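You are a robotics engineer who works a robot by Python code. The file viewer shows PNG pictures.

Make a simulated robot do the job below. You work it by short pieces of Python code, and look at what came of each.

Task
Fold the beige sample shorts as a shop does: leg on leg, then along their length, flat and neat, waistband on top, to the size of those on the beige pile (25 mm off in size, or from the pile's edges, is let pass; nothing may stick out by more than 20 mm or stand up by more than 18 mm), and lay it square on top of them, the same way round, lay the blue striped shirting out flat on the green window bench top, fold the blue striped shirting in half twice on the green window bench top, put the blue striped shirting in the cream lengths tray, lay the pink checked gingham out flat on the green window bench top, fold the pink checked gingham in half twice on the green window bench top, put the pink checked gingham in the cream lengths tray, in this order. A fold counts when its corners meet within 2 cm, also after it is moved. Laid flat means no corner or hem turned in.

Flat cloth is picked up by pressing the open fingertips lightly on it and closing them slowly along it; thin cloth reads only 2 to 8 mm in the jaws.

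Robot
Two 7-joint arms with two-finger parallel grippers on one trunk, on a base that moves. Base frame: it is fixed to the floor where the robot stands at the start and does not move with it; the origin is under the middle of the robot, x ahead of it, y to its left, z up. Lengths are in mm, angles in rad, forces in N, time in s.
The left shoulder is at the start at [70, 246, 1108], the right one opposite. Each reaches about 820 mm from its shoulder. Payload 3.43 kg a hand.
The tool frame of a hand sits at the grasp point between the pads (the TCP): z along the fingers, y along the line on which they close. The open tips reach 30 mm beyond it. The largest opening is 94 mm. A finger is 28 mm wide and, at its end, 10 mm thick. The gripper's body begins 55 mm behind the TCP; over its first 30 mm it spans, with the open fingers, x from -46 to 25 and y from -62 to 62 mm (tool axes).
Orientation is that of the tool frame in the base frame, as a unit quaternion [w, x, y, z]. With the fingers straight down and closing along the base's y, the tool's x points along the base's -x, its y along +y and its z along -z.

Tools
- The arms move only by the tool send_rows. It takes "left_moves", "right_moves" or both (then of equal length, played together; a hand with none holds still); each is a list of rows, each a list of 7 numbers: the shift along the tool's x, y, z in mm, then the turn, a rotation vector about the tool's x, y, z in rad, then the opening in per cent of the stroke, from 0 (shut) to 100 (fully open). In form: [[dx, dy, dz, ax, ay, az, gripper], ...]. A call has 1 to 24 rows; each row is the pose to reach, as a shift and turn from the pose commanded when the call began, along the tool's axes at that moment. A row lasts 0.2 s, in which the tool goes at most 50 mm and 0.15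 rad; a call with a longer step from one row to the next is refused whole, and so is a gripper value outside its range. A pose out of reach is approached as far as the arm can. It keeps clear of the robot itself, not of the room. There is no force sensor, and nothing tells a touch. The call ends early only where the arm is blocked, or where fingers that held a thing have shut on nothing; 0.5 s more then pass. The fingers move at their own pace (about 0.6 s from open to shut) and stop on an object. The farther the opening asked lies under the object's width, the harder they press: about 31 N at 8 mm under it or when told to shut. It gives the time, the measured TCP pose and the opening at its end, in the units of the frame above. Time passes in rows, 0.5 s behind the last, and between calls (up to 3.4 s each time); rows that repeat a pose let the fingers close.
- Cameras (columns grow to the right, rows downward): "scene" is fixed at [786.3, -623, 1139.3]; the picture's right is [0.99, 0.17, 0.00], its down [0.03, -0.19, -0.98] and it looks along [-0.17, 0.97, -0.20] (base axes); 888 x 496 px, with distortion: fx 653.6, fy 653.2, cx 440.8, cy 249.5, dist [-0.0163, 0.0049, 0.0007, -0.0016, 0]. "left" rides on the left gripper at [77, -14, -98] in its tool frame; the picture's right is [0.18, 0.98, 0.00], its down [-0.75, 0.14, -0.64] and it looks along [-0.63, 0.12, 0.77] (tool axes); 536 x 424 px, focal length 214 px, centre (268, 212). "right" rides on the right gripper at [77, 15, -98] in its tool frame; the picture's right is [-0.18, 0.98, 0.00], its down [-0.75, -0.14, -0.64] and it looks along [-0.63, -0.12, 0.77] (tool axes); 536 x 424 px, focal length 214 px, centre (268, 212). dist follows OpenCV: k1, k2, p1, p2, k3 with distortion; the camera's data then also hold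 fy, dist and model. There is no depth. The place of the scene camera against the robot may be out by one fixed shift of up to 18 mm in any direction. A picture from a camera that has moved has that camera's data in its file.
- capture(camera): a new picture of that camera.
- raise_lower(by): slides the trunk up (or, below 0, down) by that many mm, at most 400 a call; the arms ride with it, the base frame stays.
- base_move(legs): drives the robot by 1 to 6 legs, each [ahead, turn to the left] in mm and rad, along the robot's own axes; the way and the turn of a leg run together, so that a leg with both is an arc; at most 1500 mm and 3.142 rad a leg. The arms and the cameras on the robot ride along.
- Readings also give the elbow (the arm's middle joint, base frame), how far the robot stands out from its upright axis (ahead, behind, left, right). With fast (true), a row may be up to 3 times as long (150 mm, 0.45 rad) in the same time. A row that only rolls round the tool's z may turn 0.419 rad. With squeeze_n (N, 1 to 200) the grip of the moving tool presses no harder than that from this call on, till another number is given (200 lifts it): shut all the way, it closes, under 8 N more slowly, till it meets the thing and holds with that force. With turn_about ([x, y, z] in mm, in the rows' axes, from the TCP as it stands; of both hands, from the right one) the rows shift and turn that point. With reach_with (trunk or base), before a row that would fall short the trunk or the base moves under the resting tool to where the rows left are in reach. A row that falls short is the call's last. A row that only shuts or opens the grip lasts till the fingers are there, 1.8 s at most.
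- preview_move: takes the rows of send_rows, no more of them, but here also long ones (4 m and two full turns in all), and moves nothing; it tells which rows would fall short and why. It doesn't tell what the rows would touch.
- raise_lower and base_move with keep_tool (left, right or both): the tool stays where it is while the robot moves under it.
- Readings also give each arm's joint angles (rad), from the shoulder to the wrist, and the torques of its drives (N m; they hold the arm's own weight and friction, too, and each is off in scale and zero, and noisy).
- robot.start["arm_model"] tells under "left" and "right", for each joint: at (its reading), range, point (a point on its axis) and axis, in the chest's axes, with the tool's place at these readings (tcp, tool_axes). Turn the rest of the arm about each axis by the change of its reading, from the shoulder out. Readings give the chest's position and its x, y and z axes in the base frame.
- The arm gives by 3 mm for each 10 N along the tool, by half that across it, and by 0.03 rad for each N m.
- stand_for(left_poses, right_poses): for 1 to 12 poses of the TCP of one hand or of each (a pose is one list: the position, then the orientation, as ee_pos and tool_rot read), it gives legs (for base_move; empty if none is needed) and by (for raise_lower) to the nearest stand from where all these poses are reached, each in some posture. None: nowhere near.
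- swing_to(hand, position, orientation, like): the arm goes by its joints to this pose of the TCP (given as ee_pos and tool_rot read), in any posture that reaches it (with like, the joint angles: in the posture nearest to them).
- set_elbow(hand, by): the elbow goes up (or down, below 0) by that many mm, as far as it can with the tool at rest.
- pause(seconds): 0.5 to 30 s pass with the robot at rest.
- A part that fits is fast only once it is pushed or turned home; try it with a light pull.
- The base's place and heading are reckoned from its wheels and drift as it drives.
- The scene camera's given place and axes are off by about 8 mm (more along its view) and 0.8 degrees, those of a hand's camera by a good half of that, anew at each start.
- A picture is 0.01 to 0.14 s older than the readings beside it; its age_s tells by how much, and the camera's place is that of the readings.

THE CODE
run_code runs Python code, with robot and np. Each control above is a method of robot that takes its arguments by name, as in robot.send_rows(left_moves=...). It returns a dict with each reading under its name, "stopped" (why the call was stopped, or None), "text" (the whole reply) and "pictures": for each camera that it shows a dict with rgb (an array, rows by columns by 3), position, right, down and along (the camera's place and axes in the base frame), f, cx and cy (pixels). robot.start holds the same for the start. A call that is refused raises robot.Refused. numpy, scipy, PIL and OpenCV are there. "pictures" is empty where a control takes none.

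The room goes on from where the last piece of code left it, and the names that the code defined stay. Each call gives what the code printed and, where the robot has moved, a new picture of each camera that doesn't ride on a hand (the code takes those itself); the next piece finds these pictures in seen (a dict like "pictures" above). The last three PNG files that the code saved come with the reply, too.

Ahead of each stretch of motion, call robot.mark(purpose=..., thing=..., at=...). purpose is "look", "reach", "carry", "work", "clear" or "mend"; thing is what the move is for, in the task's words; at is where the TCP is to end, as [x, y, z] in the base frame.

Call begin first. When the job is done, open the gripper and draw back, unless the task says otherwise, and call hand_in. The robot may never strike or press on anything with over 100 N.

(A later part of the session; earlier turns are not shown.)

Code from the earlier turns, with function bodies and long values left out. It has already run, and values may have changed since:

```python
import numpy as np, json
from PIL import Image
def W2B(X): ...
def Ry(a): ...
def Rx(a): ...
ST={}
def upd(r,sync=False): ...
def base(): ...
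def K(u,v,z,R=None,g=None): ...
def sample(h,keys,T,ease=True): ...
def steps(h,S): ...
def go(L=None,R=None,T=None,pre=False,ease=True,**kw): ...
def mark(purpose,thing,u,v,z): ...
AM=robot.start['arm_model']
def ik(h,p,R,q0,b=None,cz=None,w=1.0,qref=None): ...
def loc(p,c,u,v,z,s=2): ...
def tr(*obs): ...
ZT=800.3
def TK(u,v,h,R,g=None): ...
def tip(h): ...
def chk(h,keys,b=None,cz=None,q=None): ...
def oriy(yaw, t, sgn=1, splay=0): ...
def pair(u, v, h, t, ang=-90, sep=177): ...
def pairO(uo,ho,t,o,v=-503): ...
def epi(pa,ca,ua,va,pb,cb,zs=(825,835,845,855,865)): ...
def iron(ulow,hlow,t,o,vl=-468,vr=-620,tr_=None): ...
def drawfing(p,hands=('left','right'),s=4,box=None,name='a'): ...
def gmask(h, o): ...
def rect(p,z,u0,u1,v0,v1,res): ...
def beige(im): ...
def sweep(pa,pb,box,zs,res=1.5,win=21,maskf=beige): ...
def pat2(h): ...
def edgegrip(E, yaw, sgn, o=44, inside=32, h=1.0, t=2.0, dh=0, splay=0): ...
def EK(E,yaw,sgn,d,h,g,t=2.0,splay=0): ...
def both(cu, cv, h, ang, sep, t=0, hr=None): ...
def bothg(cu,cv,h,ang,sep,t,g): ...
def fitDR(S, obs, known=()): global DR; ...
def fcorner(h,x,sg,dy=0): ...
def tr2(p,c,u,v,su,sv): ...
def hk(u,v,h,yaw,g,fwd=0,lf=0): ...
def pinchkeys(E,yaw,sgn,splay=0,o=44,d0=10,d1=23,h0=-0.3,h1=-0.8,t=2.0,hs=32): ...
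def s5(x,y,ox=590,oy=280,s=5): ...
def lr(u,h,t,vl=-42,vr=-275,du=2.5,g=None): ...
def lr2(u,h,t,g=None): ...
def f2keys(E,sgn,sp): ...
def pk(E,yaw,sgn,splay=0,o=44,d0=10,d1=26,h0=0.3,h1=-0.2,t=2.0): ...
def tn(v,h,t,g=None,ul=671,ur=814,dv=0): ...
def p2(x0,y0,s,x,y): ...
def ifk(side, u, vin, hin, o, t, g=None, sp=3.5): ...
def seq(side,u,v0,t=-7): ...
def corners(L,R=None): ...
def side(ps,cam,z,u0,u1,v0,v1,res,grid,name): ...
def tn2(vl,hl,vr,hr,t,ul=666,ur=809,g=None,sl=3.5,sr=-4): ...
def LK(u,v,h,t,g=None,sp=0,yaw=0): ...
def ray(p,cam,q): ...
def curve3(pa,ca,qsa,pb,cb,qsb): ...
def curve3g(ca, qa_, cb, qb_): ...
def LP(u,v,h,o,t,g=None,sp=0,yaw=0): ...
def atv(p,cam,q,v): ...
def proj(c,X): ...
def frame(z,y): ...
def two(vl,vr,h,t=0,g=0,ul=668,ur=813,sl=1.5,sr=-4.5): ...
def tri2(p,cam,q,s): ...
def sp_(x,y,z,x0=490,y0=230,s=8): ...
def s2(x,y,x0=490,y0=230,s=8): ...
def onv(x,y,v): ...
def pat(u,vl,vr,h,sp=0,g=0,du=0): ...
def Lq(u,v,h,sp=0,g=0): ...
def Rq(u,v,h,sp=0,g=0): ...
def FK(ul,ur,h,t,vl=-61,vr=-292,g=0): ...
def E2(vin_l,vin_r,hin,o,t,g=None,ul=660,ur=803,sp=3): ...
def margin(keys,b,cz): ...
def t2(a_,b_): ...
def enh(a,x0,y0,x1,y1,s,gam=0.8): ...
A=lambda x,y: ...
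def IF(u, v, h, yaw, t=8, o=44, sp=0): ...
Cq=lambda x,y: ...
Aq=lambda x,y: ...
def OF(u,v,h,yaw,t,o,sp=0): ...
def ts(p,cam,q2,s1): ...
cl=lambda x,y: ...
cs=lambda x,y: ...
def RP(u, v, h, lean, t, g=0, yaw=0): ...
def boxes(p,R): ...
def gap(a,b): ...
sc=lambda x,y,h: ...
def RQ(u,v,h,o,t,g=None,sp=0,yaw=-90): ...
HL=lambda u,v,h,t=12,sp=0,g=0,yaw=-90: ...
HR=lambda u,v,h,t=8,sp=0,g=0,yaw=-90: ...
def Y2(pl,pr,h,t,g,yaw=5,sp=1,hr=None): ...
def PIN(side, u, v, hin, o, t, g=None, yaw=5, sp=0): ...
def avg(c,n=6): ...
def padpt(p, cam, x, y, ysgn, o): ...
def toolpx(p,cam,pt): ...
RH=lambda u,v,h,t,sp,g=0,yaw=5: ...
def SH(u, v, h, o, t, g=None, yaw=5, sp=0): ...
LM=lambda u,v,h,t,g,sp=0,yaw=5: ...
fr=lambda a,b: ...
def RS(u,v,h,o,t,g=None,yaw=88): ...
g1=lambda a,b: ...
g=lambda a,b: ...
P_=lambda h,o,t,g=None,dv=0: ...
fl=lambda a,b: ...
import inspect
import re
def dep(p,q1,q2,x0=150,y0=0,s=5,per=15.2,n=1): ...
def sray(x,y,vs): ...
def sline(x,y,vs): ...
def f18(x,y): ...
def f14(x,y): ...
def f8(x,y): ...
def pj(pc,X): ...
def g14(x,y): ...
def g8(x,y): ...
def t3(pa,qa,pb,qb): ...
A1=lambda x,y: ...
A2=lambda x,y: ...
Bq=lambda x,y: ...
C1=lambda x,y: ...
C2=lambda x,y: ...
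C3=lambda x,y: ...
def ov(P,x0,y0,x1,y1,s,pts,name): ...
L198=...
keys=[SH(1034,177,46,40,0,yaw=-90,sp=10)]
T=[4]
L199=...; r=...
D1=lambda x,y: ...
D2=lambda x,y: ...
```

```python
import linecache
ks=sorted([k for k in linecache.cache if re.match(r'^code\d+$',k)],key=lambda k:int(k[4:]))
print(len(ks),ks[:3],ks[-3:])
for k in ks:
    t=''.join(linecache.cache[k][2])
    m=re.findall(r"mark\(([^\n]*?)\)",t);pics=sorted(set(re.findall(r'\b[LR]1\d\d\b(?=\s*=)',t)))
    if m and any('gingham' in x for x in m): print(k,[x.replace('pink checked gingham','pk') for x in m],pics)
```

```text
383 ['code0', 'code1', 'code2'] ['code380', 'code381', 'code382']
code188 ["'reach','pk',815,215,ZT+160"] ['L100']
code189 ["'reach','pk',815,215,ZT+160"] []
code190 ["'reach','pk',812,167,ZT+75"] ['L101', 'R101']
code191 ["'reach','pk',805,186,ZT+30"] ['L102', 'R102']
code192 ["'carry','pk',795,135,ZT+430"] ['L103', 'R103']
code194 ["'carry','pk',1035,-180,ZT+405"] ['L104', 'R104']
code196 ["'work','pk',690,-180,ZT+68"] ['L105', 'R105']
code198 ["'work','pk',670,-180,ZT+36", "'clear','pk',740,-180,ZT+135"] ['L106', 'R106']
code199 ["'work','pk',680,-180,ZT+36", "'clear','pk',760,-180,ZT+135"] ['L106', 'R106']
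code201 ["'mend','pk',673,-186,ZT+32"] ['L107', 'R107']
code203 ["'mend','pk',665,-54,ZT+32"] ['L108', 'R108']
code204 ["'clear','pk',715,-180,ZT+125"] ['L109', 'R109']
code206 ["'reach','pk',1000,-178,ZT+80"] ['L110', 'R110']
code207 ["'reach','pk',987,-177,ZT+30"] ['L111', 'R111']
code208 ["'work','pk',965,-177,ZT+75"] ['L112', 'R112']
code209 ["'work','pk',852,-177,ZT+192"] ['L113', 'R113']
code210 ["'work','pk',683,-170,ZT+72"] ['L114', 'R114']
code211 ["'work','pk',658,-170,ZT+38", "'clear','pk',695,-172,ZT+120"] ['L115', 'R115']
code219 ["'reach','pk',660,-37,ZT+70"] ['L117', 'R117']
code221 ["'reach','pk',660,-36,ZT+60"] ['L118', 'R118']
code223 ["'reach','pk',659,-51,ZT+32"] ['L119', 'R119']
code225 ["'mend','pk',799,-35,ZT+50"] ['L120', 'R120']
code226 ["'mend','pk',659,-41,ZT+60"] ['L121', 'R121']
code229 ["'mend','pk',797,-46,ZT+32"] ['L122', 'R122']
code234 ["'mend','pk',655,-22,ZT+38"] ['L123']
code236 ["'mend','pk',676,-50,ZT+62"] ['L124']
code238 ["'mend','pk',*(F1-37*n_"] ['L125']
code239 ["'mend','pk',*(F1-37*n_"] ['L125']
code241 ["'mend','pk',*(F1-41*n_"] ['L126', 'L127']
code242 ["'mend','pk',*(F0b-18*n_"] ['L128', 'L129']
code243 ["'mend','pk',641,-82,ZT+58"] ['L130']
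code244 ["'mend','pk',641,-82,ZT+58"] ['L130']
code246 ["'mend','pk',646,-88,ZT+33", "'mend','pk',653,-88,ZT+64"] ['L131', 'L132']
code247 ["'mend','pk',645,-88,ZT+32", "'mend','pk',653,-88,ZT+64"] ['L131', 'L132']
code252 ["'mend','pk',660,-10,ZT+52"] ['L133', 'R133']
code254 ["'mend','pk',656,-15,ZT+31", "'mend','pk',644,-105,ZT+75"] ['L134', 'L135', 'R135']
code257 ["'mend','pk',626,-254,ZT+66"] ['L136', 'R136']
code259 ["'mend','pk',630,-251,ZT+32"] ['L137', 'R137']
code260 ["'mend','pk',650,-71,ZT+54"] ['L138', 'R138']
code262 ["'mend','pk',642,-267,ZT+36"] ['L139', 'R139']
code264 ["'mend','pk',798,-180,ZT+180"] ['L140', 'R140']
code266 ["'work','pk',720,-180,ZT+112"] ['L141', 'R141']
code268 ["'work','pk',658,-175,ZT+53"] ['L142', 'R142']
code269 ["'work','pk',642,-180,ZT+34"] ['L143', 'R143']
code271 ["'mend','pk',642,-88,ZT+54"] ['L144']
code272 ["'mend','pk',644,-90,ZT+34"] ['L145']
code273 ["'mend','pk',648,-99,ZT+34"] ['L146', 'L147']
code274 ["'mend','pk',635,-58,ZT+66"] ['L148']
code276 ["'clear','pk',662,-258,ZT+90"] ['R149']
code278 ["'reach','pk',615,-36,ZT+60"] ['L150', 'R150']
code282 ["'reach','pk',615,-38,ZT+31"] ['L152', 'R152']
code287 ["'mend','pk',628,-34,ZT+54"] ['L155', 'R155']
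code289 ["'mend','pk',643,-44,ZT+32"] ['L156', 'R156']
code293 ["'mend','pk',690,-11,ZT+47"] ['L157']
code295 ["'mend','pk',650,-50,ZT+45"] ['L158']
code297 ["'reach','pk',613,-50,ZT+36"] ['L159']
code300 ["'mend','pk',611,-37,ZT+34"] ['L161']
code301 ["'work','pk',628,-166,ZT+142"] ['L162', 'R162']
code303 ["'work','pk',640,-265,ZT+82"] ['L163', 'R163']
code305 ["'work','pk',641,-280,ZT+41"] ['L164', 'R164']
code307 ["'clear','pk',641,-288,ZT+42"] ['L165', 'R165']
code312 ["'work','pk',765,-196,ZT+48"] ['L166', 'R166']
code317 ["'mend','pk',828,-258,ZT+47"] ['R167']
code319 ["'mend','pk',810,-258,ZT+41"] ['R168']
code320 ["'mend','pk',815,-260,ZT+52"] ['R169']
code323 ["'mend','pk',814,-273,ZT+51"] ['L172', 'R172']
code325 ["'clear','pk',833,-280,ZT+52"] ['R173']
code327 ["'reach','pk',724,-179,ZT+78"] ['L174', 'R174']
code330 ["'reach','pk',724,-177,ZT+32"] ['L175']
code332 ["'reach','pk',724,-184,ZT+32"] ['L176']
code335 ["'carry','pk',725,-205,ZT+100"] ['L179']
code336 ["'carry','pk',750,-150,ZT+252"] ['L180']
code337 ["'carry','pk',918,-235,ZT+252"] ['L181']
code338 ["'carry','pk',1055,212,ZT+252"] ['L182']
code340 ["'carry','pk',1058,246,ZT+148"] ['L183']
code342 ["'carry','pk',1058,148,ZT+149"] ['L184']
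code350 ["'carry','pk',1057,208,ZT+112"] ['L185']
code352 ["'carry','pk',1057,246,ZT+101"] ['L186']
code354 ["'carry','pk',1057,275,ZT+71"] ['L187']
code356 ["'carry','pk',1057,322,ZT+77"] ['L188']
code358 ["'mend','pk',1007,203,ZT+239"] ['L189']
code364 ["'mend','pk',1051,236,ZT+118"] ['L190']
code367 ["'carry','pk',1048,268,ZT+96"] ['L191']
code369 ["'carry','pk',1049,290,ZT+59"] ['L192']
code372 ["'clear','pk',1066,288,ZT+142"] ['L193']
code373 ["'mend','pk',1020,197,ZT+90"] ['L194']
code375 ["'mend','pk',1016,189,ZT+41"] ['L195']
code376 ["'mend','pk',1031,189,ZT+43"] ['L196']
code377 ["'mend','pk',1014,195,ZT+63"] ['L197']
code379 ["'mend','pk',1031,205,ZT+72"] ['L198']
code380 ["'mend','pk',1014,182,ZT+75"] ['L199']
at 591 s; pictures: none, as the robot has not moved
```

```python
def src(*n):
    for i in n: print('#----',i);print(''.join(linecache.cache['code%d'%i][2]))
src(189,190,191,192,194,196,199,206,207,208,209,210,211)
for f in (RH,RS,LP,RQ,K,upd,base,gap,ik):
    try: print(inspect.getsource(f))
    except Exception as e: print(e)
ks=['S%d'%i for i in (102,103,104,105,106,111,113,114,115)]
ims=[enh(globals()[k]['rgb'].astype(float),0,0,888,496,1,0.8).resize((666,372)) for k in ks if k in globals()]
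W=Image.new('RGB',(666*3,372*3))
for i,im in enumerate(ims): W.paste(im,((i%3)*666,(i//3)*372))
W.save('a.png')
```

```text
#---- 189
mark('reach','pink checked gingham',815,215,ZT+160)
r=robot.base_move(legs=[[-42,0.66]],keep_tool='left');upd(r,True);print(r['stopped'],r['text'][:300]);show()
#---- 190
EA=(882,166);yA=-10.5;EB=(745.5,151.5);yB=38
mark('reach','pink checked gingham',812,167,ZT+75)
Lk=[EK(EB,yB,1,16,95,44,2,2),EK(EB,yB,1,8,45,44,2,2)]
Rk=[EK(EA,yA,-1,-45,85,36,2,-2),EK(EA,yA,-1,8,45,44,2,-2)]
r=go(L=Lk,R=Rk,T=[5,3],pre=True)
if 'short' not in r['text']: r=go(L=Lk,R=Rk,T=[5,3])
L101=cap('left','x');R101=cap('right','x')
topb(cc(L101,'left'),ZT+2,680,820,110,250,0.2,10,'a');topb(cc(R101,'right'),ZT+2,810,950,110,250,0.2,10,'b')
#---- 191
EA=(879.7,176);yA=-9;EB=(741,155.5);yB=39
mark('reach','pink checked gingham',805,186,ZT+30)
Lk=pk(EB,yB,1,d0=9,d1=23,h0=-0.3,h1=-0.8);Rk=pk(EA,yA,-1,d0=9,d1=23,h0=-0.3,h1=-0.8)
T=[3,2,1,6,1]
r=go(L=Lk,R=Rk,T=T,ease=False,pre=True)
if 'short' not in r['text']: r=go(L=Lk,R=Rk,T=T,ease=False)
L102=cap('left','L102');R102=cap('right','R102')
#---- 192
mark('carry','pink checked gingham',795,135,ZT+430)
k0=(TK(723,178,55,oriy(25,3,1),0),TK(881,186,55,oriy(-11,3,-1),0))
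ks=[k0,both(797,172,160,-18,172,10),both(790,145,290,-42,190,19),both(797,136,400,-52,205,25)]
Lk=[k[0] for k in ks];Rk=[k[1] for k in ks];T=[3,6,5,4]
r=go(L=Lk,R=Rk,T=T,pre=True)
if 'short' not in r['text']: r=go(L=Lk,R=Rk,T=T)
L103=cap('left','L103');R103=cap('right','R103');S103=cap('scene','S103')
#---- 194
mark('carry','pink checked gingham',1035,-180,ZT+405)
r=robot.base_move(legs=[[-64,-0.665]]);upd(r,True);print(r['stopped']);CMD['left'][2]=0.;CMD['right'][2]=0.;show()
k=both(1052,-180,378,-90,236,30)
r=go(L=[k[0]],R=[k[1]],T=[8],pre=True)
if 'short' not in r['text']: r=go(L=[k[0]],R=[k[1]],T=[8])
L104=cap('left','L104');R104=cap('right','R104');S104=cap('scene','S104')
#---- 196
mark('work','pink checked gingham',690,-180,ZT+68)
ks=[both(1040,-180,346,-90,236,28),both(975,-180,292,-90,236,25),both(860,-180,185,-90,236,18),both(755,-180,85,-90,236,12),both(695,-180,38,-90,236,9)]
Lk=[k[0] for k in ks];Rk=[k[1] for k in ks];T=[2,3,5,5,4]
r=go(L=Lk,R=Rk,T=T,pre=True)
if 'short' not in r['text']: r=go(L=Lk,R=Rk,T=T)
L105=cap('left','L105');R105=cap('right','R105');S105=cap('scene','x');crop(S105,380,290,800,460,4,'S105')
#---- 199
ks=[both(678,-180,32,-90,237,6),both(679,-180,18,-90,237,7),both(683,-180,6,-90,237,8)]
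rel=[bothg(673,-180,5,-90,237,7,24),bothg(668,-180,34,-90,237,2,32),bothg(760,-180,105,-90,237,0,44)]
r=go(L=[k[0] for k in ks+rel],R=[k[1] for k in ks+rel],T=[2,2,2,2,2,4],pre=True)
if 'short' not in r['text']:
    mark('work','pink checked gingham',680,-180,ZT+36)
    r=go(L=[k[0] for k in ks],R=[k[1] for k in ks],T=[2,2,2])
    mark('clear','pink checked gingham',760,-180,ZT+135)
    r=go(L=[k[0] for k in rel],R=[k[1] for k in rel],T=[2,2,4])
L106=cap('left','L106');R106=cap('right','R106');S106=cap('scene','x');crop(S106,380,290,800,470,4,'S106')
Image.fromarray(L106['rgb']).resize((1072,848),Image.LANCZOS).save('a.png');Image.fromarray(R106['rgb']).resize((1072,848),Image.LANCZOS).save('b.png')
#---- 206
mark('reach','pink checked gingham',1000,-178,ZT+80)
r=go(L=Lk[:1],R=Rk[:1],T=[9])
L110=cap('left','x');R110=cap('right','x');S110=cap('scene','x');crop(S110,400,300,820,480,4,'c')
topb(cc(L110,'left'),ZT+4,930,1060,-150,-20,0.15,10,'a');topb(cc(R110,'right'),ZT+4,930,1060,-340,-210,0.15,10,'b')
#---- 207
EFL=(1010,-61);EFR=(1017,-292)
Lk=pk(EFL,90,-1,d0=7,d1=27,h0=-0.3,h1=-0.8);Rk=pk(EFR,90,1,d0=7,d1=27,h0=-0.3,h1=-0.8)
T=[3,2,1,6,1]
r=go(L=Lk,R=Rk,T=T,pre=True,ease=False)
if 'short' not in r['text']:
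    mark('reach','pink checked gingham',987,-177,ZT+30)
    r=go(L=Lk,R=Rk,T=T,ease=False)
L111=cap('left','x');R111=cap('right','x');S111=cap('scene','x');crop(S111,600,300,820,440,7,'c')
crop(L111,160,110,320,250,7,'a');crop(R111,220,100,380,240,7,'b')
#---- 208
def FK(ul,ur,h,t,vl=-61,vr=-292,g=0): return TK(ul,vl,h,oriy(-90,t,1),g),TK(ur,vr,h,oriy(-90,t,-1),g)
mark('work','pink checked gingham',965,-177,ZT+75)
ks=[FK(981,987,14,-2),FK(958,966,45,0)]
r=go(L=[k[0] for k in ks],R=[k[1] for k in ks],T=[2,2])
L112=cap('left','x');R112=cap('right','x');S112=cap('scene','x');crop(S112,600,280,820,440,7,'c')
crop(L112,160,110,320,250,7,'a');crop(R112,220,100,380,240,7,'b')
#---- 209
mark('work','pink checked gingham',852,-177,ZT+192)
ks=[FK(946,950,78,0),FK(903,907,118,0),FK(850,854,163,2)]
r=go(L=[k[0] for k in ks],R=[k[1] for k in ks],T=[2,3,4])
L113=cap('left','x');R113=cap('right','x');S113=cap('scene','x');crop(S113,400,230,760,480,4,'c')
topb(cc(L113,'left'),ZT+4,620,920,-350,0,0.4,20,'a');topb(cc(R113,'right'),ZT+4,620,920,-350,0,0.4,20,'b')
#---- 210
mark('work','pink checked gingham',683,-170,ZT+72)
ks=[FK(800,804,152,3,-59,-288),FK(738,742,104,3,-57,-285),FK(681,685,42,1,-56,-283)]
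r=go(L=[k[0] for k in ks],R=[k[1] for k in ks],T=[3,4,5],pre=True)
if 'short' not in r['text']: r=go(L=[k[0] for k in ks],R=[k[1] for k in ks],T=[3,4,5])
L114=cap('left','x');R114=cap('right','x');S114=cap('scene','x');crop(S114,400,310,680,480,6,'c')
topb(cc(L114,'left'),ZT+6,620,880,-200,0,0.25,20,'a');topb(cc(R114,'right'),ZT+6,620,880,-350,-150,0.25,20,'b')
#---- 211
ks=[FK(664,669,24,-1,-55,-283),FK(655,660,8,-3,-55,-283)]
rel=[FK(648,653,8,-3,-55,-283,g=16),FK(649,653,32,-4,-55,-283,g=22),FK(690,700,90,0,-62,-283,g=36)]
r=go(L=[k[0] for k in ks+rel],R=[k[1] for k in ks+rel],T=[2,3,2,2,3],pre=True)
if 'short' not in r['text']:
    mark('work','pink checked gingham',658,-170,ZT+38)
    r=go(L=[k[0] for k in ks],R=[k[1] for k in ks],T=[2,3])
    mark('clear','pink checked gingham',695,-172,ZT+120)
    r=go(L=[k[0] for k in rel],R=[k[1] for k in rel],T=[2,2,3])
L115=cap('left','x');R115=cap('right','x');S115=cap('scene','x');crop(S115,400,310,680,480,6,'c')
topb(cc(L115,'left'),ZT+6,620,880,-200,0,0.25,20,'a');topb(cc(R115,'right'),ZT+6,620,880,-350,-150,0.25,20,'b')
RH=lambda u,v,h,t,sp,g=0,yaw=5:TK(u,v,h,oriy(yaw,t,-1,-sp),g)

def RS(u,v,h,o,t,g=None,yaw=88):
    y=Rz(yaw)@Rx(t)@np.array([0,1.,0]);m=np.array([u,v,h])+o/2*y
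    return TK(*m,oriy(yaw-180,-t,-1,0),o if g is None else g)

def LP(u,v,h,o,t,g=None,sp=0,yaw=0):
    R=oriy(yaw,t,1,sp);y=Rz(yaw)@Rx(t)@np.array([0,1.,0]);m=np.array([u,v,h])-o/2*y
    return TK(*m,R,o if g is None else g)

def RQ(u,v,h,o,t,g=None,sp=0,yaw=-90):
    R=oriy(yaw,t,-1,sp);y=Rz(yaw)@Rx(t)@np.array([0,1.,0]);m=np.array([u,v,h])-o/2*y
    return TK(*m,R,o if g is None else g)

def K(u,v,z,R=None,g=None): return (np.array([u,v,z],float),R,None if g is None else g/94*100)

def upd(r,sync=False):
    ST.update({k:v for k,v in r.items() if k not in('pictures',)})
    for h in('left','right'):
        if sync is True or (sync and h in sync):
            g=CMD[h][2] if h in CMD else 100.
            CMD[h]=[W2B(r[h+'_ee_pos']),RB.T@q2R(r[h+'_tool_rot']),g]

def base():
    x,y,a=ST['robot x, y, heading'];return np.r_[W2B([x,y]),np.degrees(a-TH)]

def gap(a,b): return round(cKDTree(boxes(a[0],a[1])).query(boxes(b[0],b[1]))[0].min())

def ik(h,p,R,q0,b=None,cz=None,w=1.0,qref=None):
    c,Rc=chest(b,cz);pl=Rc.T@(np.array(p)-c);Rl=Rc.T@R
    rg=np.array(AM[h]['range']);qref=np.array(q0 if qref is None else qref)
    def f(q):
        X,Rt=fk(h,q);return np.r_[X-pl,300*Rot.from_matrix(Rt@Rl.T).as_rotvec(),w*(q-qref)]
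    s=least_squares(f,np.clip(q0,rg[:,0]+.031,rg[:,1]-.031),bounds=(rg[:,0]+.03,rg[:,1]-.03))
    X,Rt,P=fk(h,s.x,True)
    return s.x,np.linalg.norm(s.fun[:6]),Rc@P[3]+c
at 591 s; pictures: a.png
```

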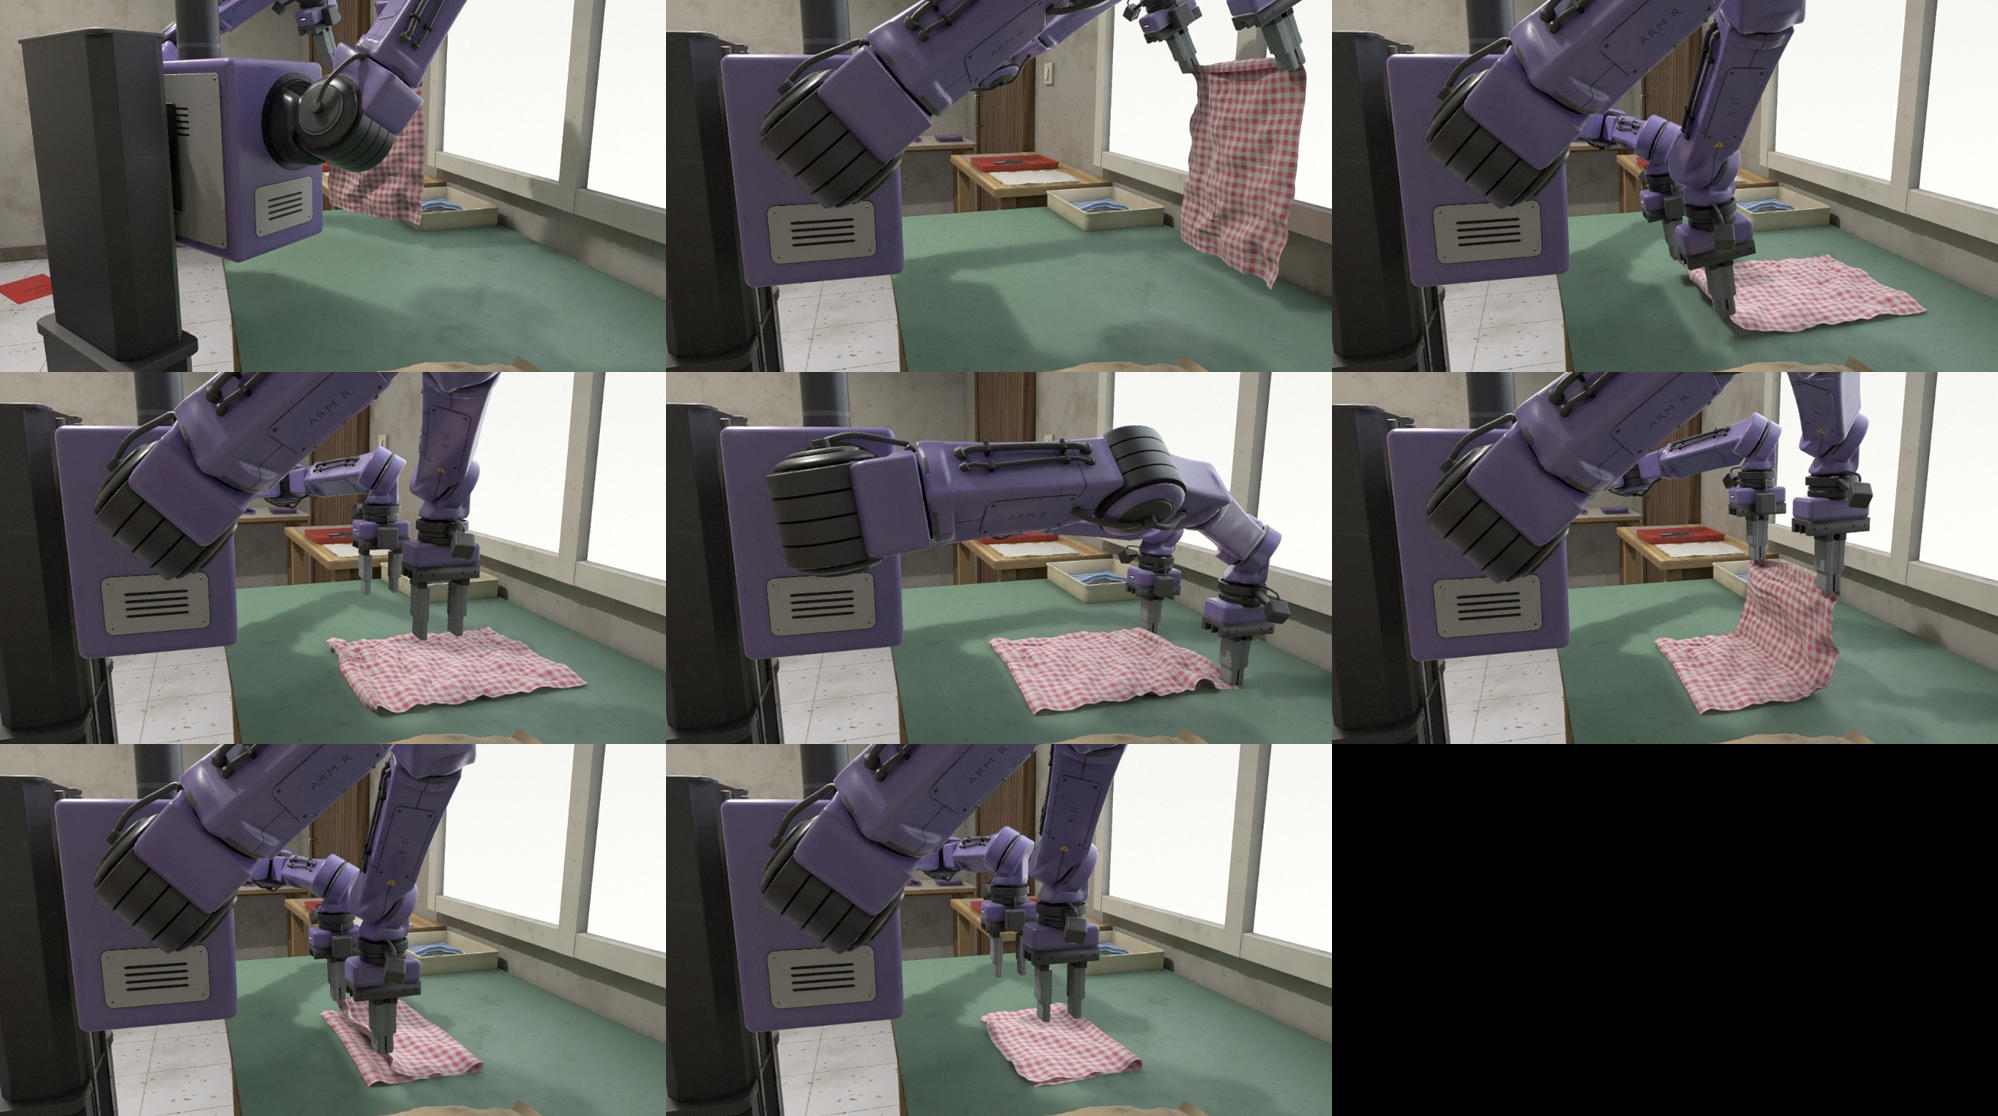

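```python
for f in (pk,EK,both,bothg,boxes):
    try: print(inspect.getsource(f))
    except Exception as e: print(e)
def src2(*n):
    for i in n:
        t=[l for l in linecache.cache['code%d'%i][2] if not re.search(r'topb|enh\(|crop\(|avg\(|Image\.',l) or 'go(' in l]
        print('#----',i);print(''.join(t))
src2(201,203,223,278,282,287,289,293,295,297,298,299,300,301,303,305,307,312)
ks=['L150','L152','L155','L156','L157','L158','L159','L160','L161','R150','R152','R156']
ims=[enh(globals()[k]['rgb'].astype(float),130,40,400,260,2,0.9) for k in ks if k in globals()]
W=Image.new('RGB',(540*3,440*4))
for i,im in enumerate(ims): W.paste(im,((i%3)*540,(i//3)*440))
W.save('a.png');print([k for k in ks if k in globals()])
```

```text
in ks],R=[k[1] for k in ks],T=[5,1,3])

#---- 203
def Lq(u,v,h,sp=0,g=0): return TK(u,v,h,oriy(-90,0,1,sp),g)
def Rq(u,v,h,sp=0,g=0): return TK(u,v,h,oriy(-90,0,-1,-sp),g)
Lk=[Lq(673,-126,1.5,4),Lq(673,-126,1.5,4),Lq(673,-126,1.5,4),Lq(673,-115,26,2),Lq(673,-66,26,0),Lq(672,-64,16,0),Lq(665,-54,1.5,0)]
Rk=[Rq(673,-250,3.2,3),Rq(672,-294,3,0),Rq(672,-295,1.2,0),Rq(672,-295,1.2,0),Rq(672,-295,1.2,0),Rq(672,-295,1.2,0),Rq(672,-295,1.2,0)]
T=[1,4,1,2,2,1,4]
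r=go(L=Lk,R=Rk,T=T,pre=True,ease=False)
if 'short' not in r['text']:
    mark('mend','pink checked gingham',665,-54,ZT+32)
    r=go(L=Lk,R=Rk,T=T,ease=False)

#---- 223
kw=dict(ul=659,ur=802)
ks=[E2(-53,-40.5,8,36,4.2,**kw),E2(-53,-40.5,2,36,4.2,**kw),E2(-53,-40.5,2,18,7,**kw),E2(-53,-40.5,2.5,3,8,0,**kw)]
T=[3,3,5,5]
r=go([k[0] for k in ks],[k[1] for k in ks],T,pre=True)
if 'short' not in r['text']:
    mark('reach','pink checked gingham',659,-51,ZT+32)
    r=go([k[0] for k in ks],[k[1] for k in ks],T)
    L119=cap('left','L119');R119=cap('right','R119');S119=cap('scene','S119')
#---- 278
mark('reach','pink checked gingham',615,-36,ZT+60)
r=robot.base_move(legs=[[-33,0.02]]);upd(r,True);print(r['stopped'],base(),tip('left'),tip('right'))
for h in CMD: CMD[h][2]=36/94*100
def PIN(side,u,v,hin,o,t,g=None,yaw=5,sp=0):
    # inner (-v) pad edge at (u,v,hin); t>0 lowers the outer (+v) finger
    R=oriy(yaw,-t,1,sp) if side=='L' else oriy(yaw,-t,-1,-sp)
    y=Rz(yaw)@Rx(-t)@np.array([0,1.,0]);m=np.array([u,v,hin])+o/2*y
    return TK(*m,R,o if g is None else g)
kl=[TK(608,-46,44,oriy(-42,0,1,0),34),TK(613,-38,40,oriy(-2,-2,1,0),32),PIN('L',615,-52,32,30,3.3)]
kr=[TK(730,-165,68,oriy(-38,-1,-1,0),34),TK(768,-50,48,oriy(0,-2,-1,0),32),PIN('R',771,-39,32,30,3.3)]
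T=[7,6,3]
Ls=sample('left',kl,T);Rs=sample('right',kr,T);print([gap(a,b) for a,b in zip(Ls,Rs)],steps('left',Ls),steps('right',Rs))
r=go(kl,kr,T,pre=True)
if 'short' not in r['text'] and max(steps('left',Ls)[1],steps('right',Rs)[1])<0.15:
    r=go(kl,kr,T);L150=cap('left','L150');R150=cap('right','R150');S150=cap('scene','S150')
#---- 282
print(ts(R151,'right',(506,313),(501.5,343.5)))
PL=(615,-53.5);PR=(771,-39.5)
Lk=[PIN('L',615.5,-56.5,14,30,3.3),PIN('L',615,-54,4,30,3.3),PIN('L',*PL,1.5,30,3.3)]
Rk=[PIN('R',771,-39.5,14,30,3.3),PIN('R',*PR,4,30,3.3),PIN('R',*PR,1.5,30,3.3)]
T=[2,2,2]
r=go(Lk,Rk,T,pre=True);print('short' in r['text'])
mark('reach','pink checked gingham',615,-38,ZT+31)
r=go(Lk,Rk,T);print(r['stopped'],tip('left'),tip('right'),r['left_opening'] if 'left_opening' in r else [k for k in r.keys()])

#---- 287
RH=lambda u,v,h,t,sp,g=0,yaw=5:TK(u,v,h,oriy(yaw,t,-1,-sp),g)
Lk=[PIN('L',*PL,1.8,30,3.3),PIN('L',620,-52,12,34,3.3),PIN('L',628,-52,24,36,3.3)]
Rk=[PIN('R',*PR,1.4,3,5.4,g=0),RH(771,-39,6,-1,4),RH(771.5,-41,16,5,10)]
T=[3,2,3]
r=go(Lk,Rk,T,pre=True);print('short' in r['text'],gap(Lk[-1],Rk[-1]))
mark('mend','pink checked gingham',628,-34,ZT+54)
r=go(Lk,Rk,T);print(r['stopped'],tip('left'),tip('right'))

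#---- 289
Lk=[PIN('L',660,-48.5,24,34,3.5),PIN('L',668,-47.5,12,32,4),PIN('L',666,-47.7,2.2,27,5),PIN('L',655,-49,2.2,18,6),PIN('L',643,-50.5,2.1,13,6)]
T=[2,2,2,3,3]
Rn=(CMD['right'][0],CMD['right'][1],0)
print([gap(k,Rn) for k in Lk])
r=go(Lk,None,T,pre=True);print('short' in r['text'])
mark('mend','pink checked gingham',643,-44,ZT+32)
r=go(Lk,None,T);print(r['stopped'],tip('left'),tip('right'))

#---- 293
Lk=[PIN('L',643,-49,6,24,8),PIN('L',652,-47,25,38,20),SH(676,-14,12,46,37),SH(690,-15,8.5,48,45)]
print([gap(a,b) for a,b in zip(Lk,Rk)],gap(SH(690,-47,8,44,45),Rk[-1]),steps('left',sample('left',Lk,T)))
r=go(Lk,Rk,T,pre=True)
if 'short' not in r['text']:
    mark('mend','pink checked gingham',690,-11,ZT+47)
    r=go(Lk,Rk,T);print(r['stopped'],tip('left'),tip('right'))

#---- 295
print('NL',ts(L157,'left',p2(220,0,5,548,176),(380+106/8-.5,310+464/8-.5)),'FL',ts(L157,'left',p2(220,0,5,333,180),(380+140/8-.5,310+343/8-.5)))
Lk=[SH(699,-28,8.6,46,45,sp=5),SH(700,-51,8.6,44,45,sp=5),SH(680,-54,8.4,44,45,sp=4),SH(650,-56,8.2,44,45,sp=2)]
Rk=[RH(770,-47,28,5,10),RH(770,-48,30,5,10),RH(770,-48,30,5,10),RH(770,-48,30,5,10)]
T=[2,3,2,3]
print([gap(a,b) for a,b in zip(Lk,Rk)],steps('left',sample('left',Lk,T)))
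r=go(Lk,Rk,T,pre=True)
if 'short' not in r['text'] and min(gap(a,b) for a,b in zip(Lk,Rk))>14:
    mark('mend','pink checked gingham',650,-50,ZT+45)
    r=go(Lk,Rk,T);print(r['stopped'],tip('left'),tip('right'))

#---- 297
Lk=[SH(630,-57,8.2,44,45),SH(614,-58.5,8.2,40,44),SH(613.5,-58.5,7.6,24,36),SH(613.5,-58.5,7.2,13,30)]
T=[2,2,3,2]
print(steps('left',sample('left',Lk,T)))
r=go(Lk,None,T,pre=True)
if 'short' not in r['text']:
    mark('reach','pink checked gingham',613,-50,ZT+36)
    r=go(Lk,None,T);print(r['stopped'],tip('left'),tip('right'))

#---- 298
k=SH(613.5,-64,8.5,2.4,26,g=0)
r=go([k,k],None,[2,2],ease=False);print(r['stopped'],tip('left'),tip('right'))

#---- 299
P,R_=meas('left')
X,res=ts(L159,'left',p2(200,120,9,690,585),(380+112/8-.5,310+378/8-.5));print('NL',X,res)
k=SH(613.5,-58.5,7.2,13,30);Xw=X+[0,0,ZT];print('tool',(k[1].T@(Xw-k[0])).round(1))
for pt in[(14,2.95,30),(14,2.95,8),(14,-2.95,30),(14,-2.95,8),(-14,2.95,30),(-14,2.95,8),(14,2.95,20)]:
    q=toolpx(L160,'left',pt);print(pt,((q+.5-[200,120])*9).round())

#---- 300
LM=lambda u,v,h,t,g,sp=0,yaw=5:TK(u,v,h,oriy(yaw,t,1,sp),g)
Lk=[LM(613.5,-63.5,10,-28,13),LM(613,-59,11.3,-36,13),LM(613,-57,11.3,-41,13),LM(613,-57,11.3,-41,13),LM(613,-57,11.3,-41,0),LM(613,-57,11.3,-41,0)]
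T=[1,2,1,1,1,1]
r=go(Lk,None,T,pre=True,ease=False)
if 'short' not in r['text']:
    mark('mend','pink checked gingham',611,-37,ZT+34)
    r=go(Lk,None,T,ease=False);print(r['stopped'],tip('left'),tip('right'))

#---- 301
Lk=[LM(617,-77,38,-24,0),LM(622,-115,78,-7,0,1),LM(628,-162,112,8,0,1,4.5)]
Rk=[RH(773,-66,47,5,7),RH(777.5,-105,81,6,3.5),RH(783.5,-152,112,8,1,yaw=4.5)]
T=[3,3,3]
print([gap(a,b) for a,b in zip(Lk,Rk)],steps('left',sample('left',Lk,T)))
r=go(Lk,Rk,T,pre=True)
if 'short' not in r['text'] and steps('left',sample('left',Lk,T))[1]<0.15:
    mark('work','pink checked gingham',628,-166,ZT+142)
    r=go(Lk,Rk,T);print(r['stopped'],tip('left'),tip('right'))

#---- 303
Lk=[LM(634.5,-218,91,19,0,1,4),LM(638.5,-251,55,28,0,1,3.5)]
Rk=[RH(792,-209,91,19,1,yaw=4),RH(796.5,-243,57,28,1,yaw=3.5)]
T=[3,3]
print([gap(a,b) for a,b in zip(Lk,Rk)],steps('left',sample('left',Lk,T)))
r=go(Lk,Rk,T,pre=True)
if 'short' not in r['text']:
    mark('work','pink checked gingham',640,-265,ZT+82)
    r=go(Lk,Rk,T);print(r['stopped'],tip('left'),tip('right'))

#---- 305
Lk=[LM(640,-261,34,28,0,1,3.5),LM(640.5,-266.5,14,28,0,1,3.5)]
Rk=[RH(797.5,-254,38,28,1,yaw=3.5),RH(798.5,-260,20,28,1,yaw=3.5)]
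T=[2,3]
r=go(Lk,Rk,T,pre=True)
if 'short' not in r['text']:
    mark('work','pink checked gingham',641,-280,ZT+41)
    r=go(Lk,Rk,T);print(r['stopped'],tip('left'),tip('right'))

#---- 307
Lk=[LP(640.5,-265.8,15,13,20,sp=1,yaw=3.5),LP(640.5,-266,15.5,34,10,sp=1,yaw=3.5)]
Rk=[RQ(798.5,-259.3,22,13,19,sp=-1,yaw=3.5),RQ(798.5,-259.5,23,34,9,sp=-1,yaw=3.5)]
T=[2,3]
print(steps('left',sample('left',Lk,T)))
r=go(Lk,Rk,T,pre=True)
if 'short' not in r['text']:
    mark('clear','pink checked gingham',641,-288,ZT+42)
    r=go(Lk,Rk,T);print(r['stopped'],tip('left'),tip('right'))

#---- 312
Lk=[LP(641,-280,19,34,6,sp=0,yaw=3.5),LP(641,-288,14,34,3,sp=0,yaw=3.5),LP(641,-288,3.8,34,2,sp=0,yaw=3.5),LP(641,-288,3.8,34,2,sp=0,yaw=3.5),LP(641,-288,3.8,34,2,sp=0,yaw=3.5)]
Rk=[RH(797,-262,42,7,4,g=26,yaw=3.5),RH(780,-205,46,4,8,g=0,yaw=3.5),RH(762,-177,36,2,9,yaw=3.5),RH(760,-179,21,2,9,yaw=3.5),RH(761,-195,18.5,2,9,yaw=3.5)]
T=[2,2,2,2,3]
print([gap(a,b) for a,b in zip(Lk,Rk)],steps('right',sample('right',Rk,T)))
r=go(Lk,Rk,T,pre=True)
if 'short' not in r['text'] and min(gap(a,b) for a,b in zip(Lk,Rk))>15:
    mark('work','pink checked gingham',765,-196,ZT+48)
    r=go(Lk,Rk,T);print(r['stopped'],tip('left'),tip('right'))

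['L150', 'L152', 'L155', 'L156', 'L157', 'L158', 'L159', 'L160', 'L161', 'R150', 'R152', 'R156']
at 591 s; pictures: a.png
```

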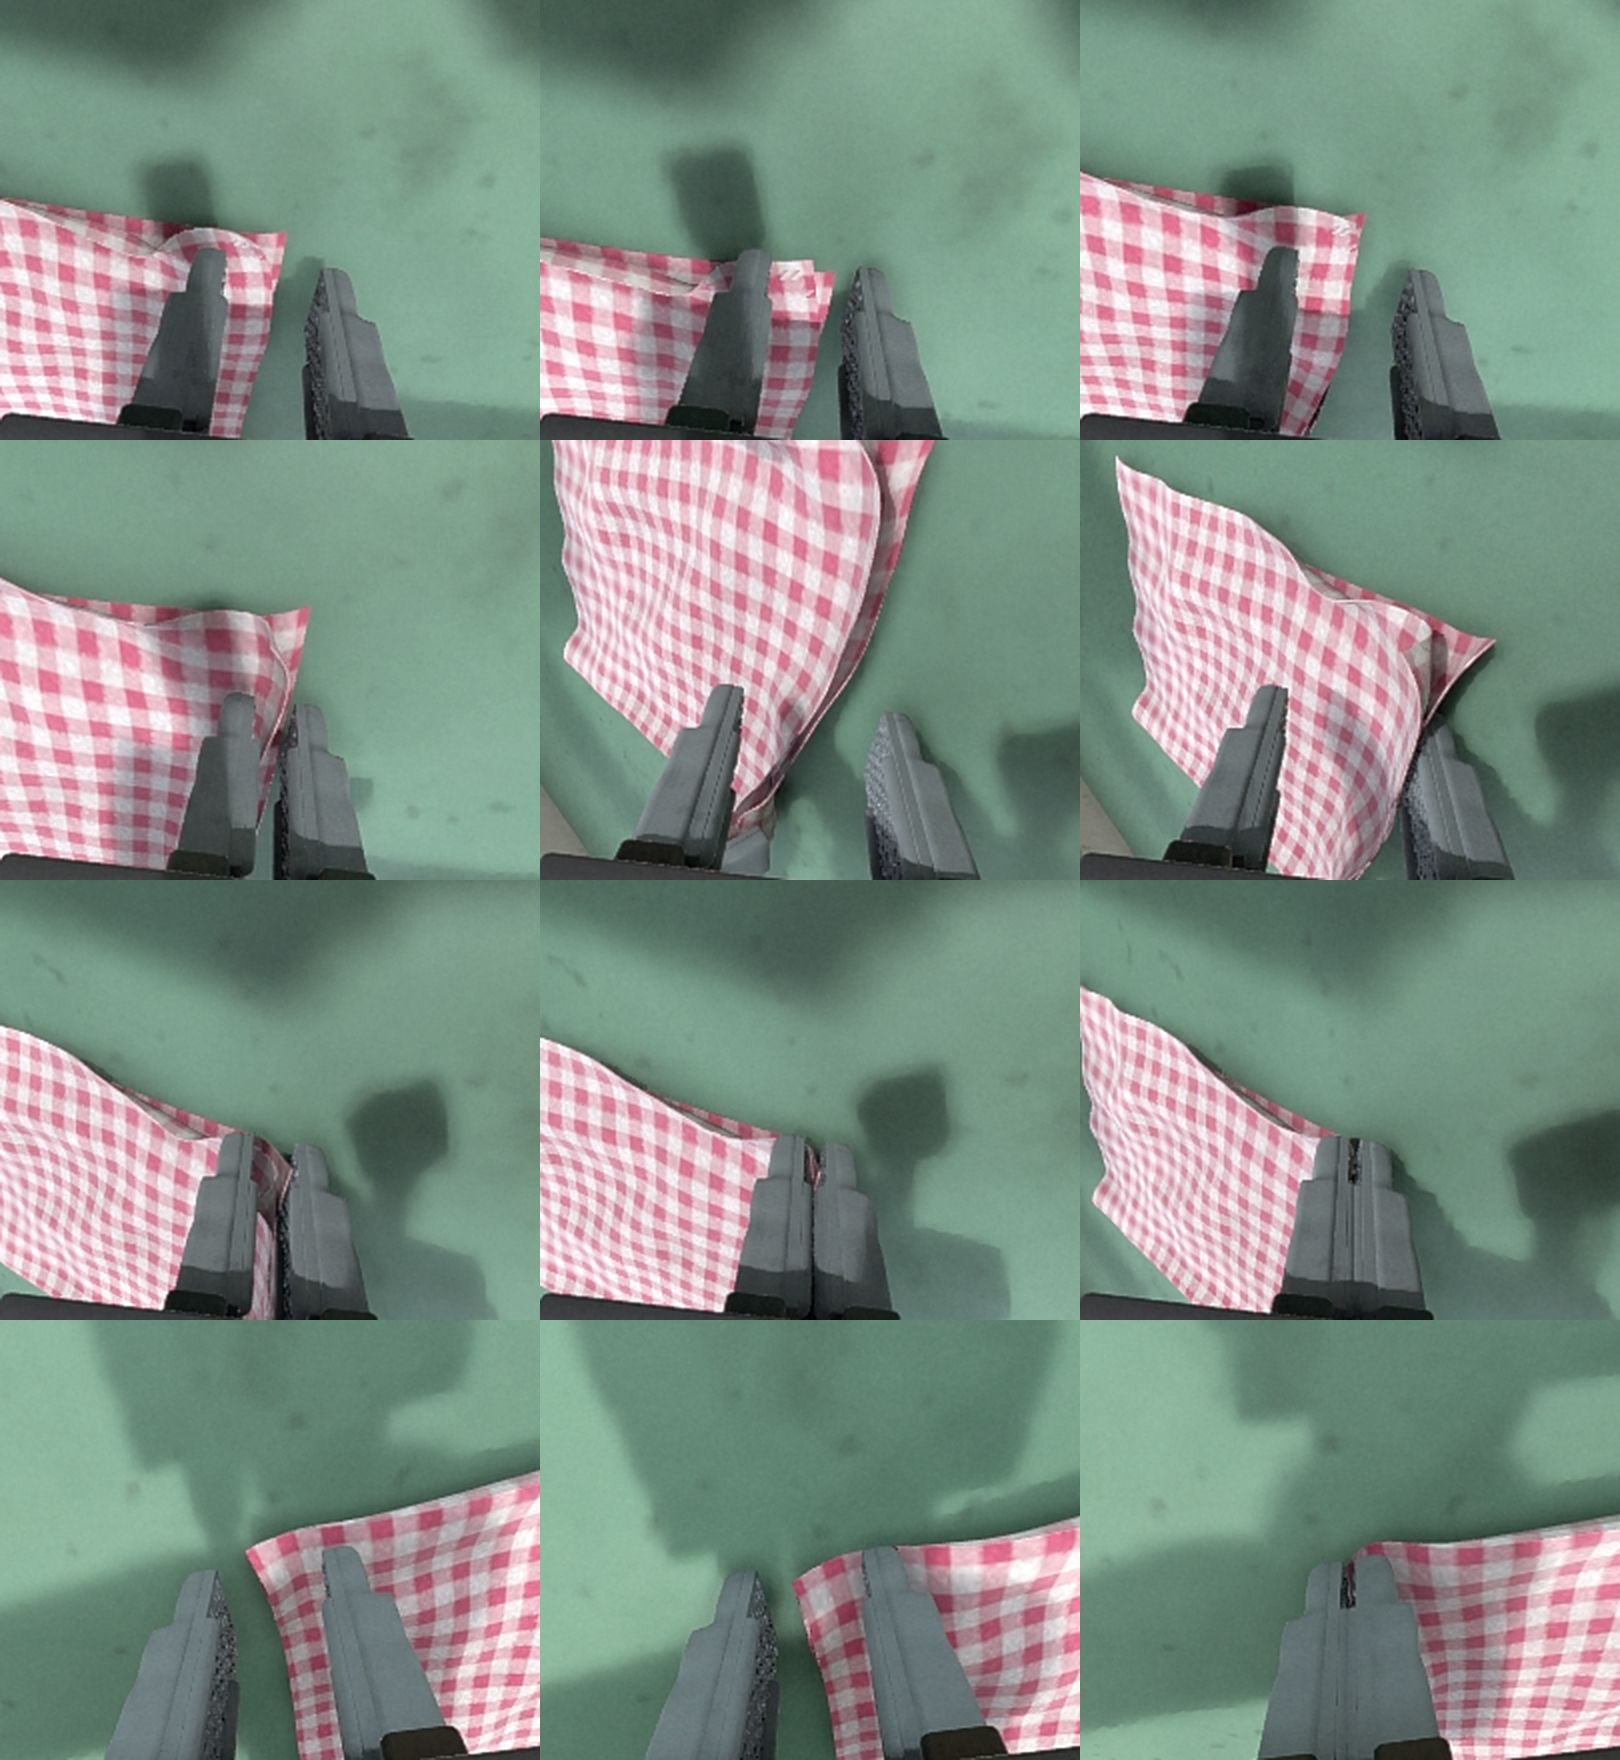

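```python
print(np.round(AM['left']['range'],2).tolist(),np.round(AM['right']['range'],2).tolist())
keys=[LM(1030,192,55,0,26,10,yaw=-90),LM(1031,211,47,0,22,10,yaw=-90),LM(1031,212,32,0,20,10,yaw=-90),LM(1031,212,32,0,0,10,yaw=-90),LM(1031,212,32,0,0,10,yaw=-90)]
T=[3,2,2,3,2]
r=go(keys,None,T,pre=True)
if 'short' not in r['text']:
    mark('mend','pink checked gingham',1031,217,ZT+62)
    r=go(keys,None,T)
    a,L200=avg('left',6);L200['rgb']=a.astype(np.uint8)
    print(tip('left'))
    enh(a,170,80,390,230,6,0.9).save('a.png')
```

```text
[[-1.15, 2.97], [-0.4, 2.57], [-2.57, 2.57], [0.03, 2.51], [-2.86, 2.86], [-2.86, 2.86], [-3.0, 3.0]] [[-1.15, 2.97], [-0.4, 2.57], [-2.57, 2.57], [0.03, 2.51], [-2.86, 2.86], [-2.86, 2.86], [-3.0, 3.0]]
rows 12 {'left': [11.285, 0.0]}
every row is in reach
rows 12 {'left': [11.285, 0.0]}
t 593.9 stopped None base [ 470.4 -193.1   -4.7] chest z 1103.1
left [1030.4  217.7  861.6] err [-0.6  0.5 -0.2] rot err [ 0.2 -0.   0.1] open 2.2 q [1.18, 1.22, 1.93, 1.4, -0.97, -1.81, -0.78] elbow [ 698.  298. 1064.]
right [ 897.3 -513.2  972.9] err [-0.3  0.3  0.4] rot err [0. 0. 0.] open 40.0 q [2.45, 0.92, 0.66, 1.86, -0.48, -1.73, -0.29] elbow [ 641. -675. 1234.]
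[1030.4  212.6   31.7]
at 594 s; pictures: scene, a.png
```

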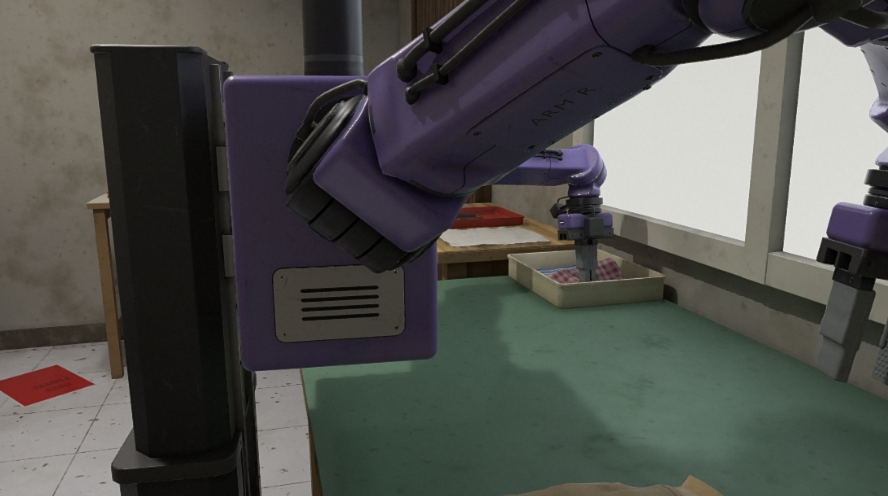

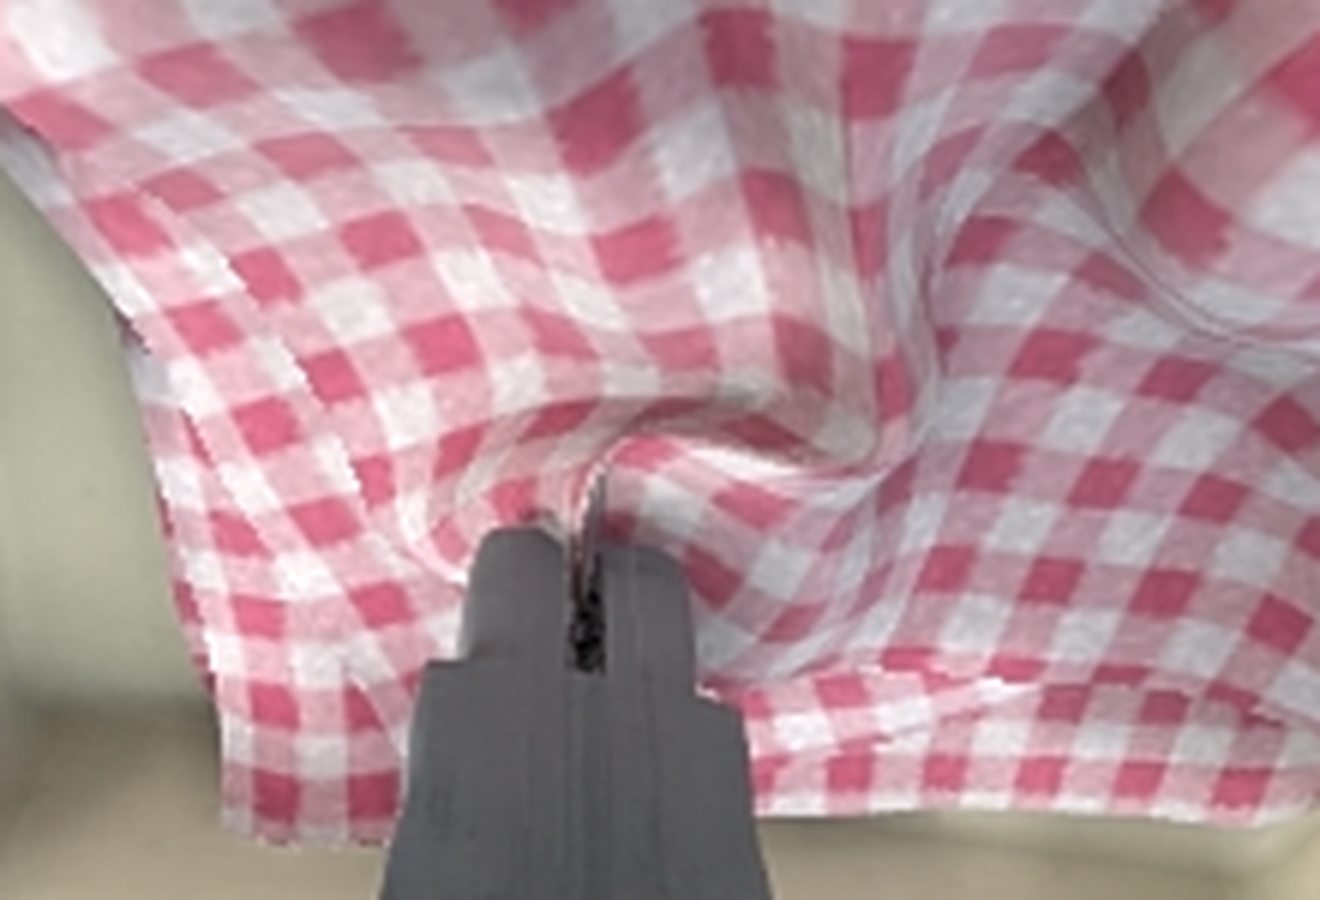

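```python
def ORI(yaw,fwd=0,side=0,sgn=1):
    # yaw about the fingers' axis; the fingers point fwd degrees toward +u and side degrees toward +v
    return Ry(-fwd)@Rx(side)@oriy(yaw,0,sgn)
keys=[TK(1026,196,115,ORI(-85,2,-8),0),TK(1000,145,245,ORI(-48,14,-3),0),TK(950,60,355,ORI(20,25,-5),0),TK(880,-50,392,ORI(90,28,-10),0)]
T=[3,6,9,11]
chk('left',keys)
print(steps('left',sample('left',keys,T)))
r=go(keys,None,T,pre=True)
```

```text
left [1025.  200.  945.] q [ 1.33  1.27  1.95  1.53 -0.86 -2.01 -0.48] err 0.0 elbow [ 695.  304. 1087.]
left [ 993.  147. 1074.] q [ 1.63  1.31  1.94  1.82 -0.77 -2.19  0.52] err 0.0 elbow [ 682.  310. 1120.]
left [ 937.   63. 1182.] q [ 2.07  1.23  1.8   2.   -0.59 -2.24  2.02] err 0.0 elbow [ 687.  301. 1168.]
left [ 866.  -45. 1218.] q [ 2.94  0.96  0.98  2.04 -0.45 -1.66  2.97] err 37.9 elbow [ 632.  265. 1281.]
(np.float64(31.502718741713707), 0.13773866948517055)
rows 29 {'left': [31.503, 0.138]}
left hand would fall short: row 23, 24 (row 23: joint 1, 7 at its end (1 is at the shoulder); short by 7.0 mm and 0.07 rad; another posture of the arm reaches the last pose; with reach_with the robot looks for a place from which the rows are in reach)
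at 594 s; pictures: scene
```

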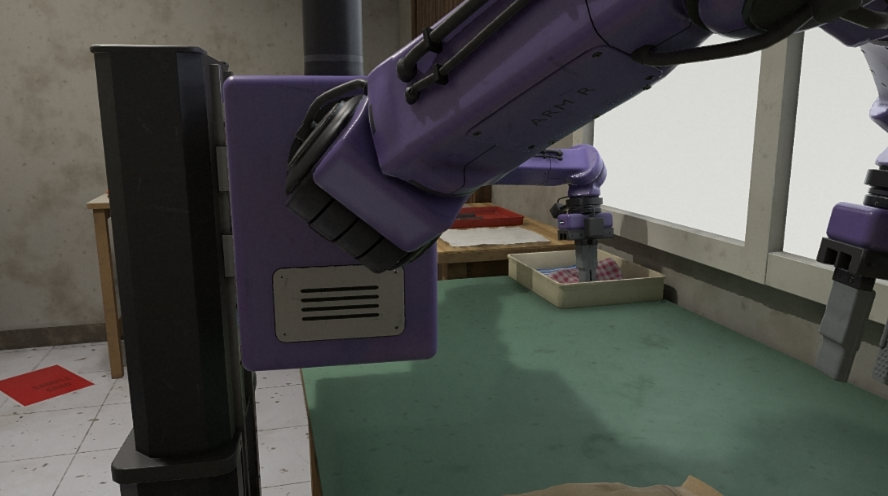

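```python
for ya in (-90,55,-250):
    q=np.array(ST['left_joint angles']);print('yaw',ya)
    for (u,v,h,f) in ((1000,145,245,14),(930,20,400,30),(900,-60,380,30),(1040,-62,370,30),(860,-62,185,18),(690,-62,30,8)):
        q[6]=np.clip({-90:0.3,55:2.5,-250:-2.4}[ya],-2.9,2.9)
        k=TK(u,v,h,ORI(ya,f,-5),0);q,e,el=ik('left',k[0],k[1],q);print((u,v,h),q.round(2),round(e,1))
```

```text
yaw -90
(1000, 145, 245) [ 1.46  1.3   2.15  1.81 -0.76 -2.22 -0.21] 0.0
(930, 20, 400) [ 1.93  1.08  2.11  2.01 -0.48 -2.48  0.41] 0.0
(900, -60, 380) [ 2.01  0.92  2.01  2.1  -0.51 -2.38  0.6 ] 0.0
(1040, -62, 370) [ 1.83  0.74  1.99  1.69 -0.9  -2.25  0.21] 0.0
(860, -62, 185) [ 1.61  1.11  1.89  2.47 -0.91 -2.02  0.53] 0.0
(690, -62, 30) [ 2.69 -0.19  0.6   2.48 -0.57 -0.28 -0.18] 101.1
yaw 55
(1000, 145, 245) [ 1.49  1.31  2.11  1.81 -0.76 -2.21  2.31] 0.0
(930, 20, 400) [ 1.99  1.09  2.04  2.01 -0.5  -2.42  2.89] 0.0
(900, -60, 380) [ 2.24  0.96  1.76  2.1  -0.56 -2.17  2.97] 0.0
(1040, -62, 370) [ 2.08  0.79  1.68  1.69 -0.88 -2.    2.6 ] 0.0
(860, -62, 185) [ 1.97  1.13  1.53  2.47 -0.94 -1.82  2.95] 0.0
(690, -62, 30) [ 2.71 -0.22  0.6   2.48 -0.42 -0.25  2.21] 101.1
yaw -250
(1000, 145, 245) [ 1.37  1.29  2.25  1.81 -0.75 -2.27 -2.97] 0.0
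(930, 20, 400) [ 1.88  1.06  2.17  2.01 -0.45 -2.54 -2.34] 0.0
(900, -60, 380) [ 1.96  0.9   2.07  2.1  -0.49 -2.45 -2.14] 0.0
(1040, -62, 370) [ 1.77  0.71  2.08  1.69 -0.9  -2.34 -2.54] 0.0
(860, -62, 185) [ 1.5   1.09  2.    2.47 -0.9  -2.1  -2.23] 0.0
(690, -62, 30) [ 2.68 -0.17  0.6   2.48 -0.63 -0.29 -2.91] 101.1
at 594 s; pictures: none, as the robot has not moved
```

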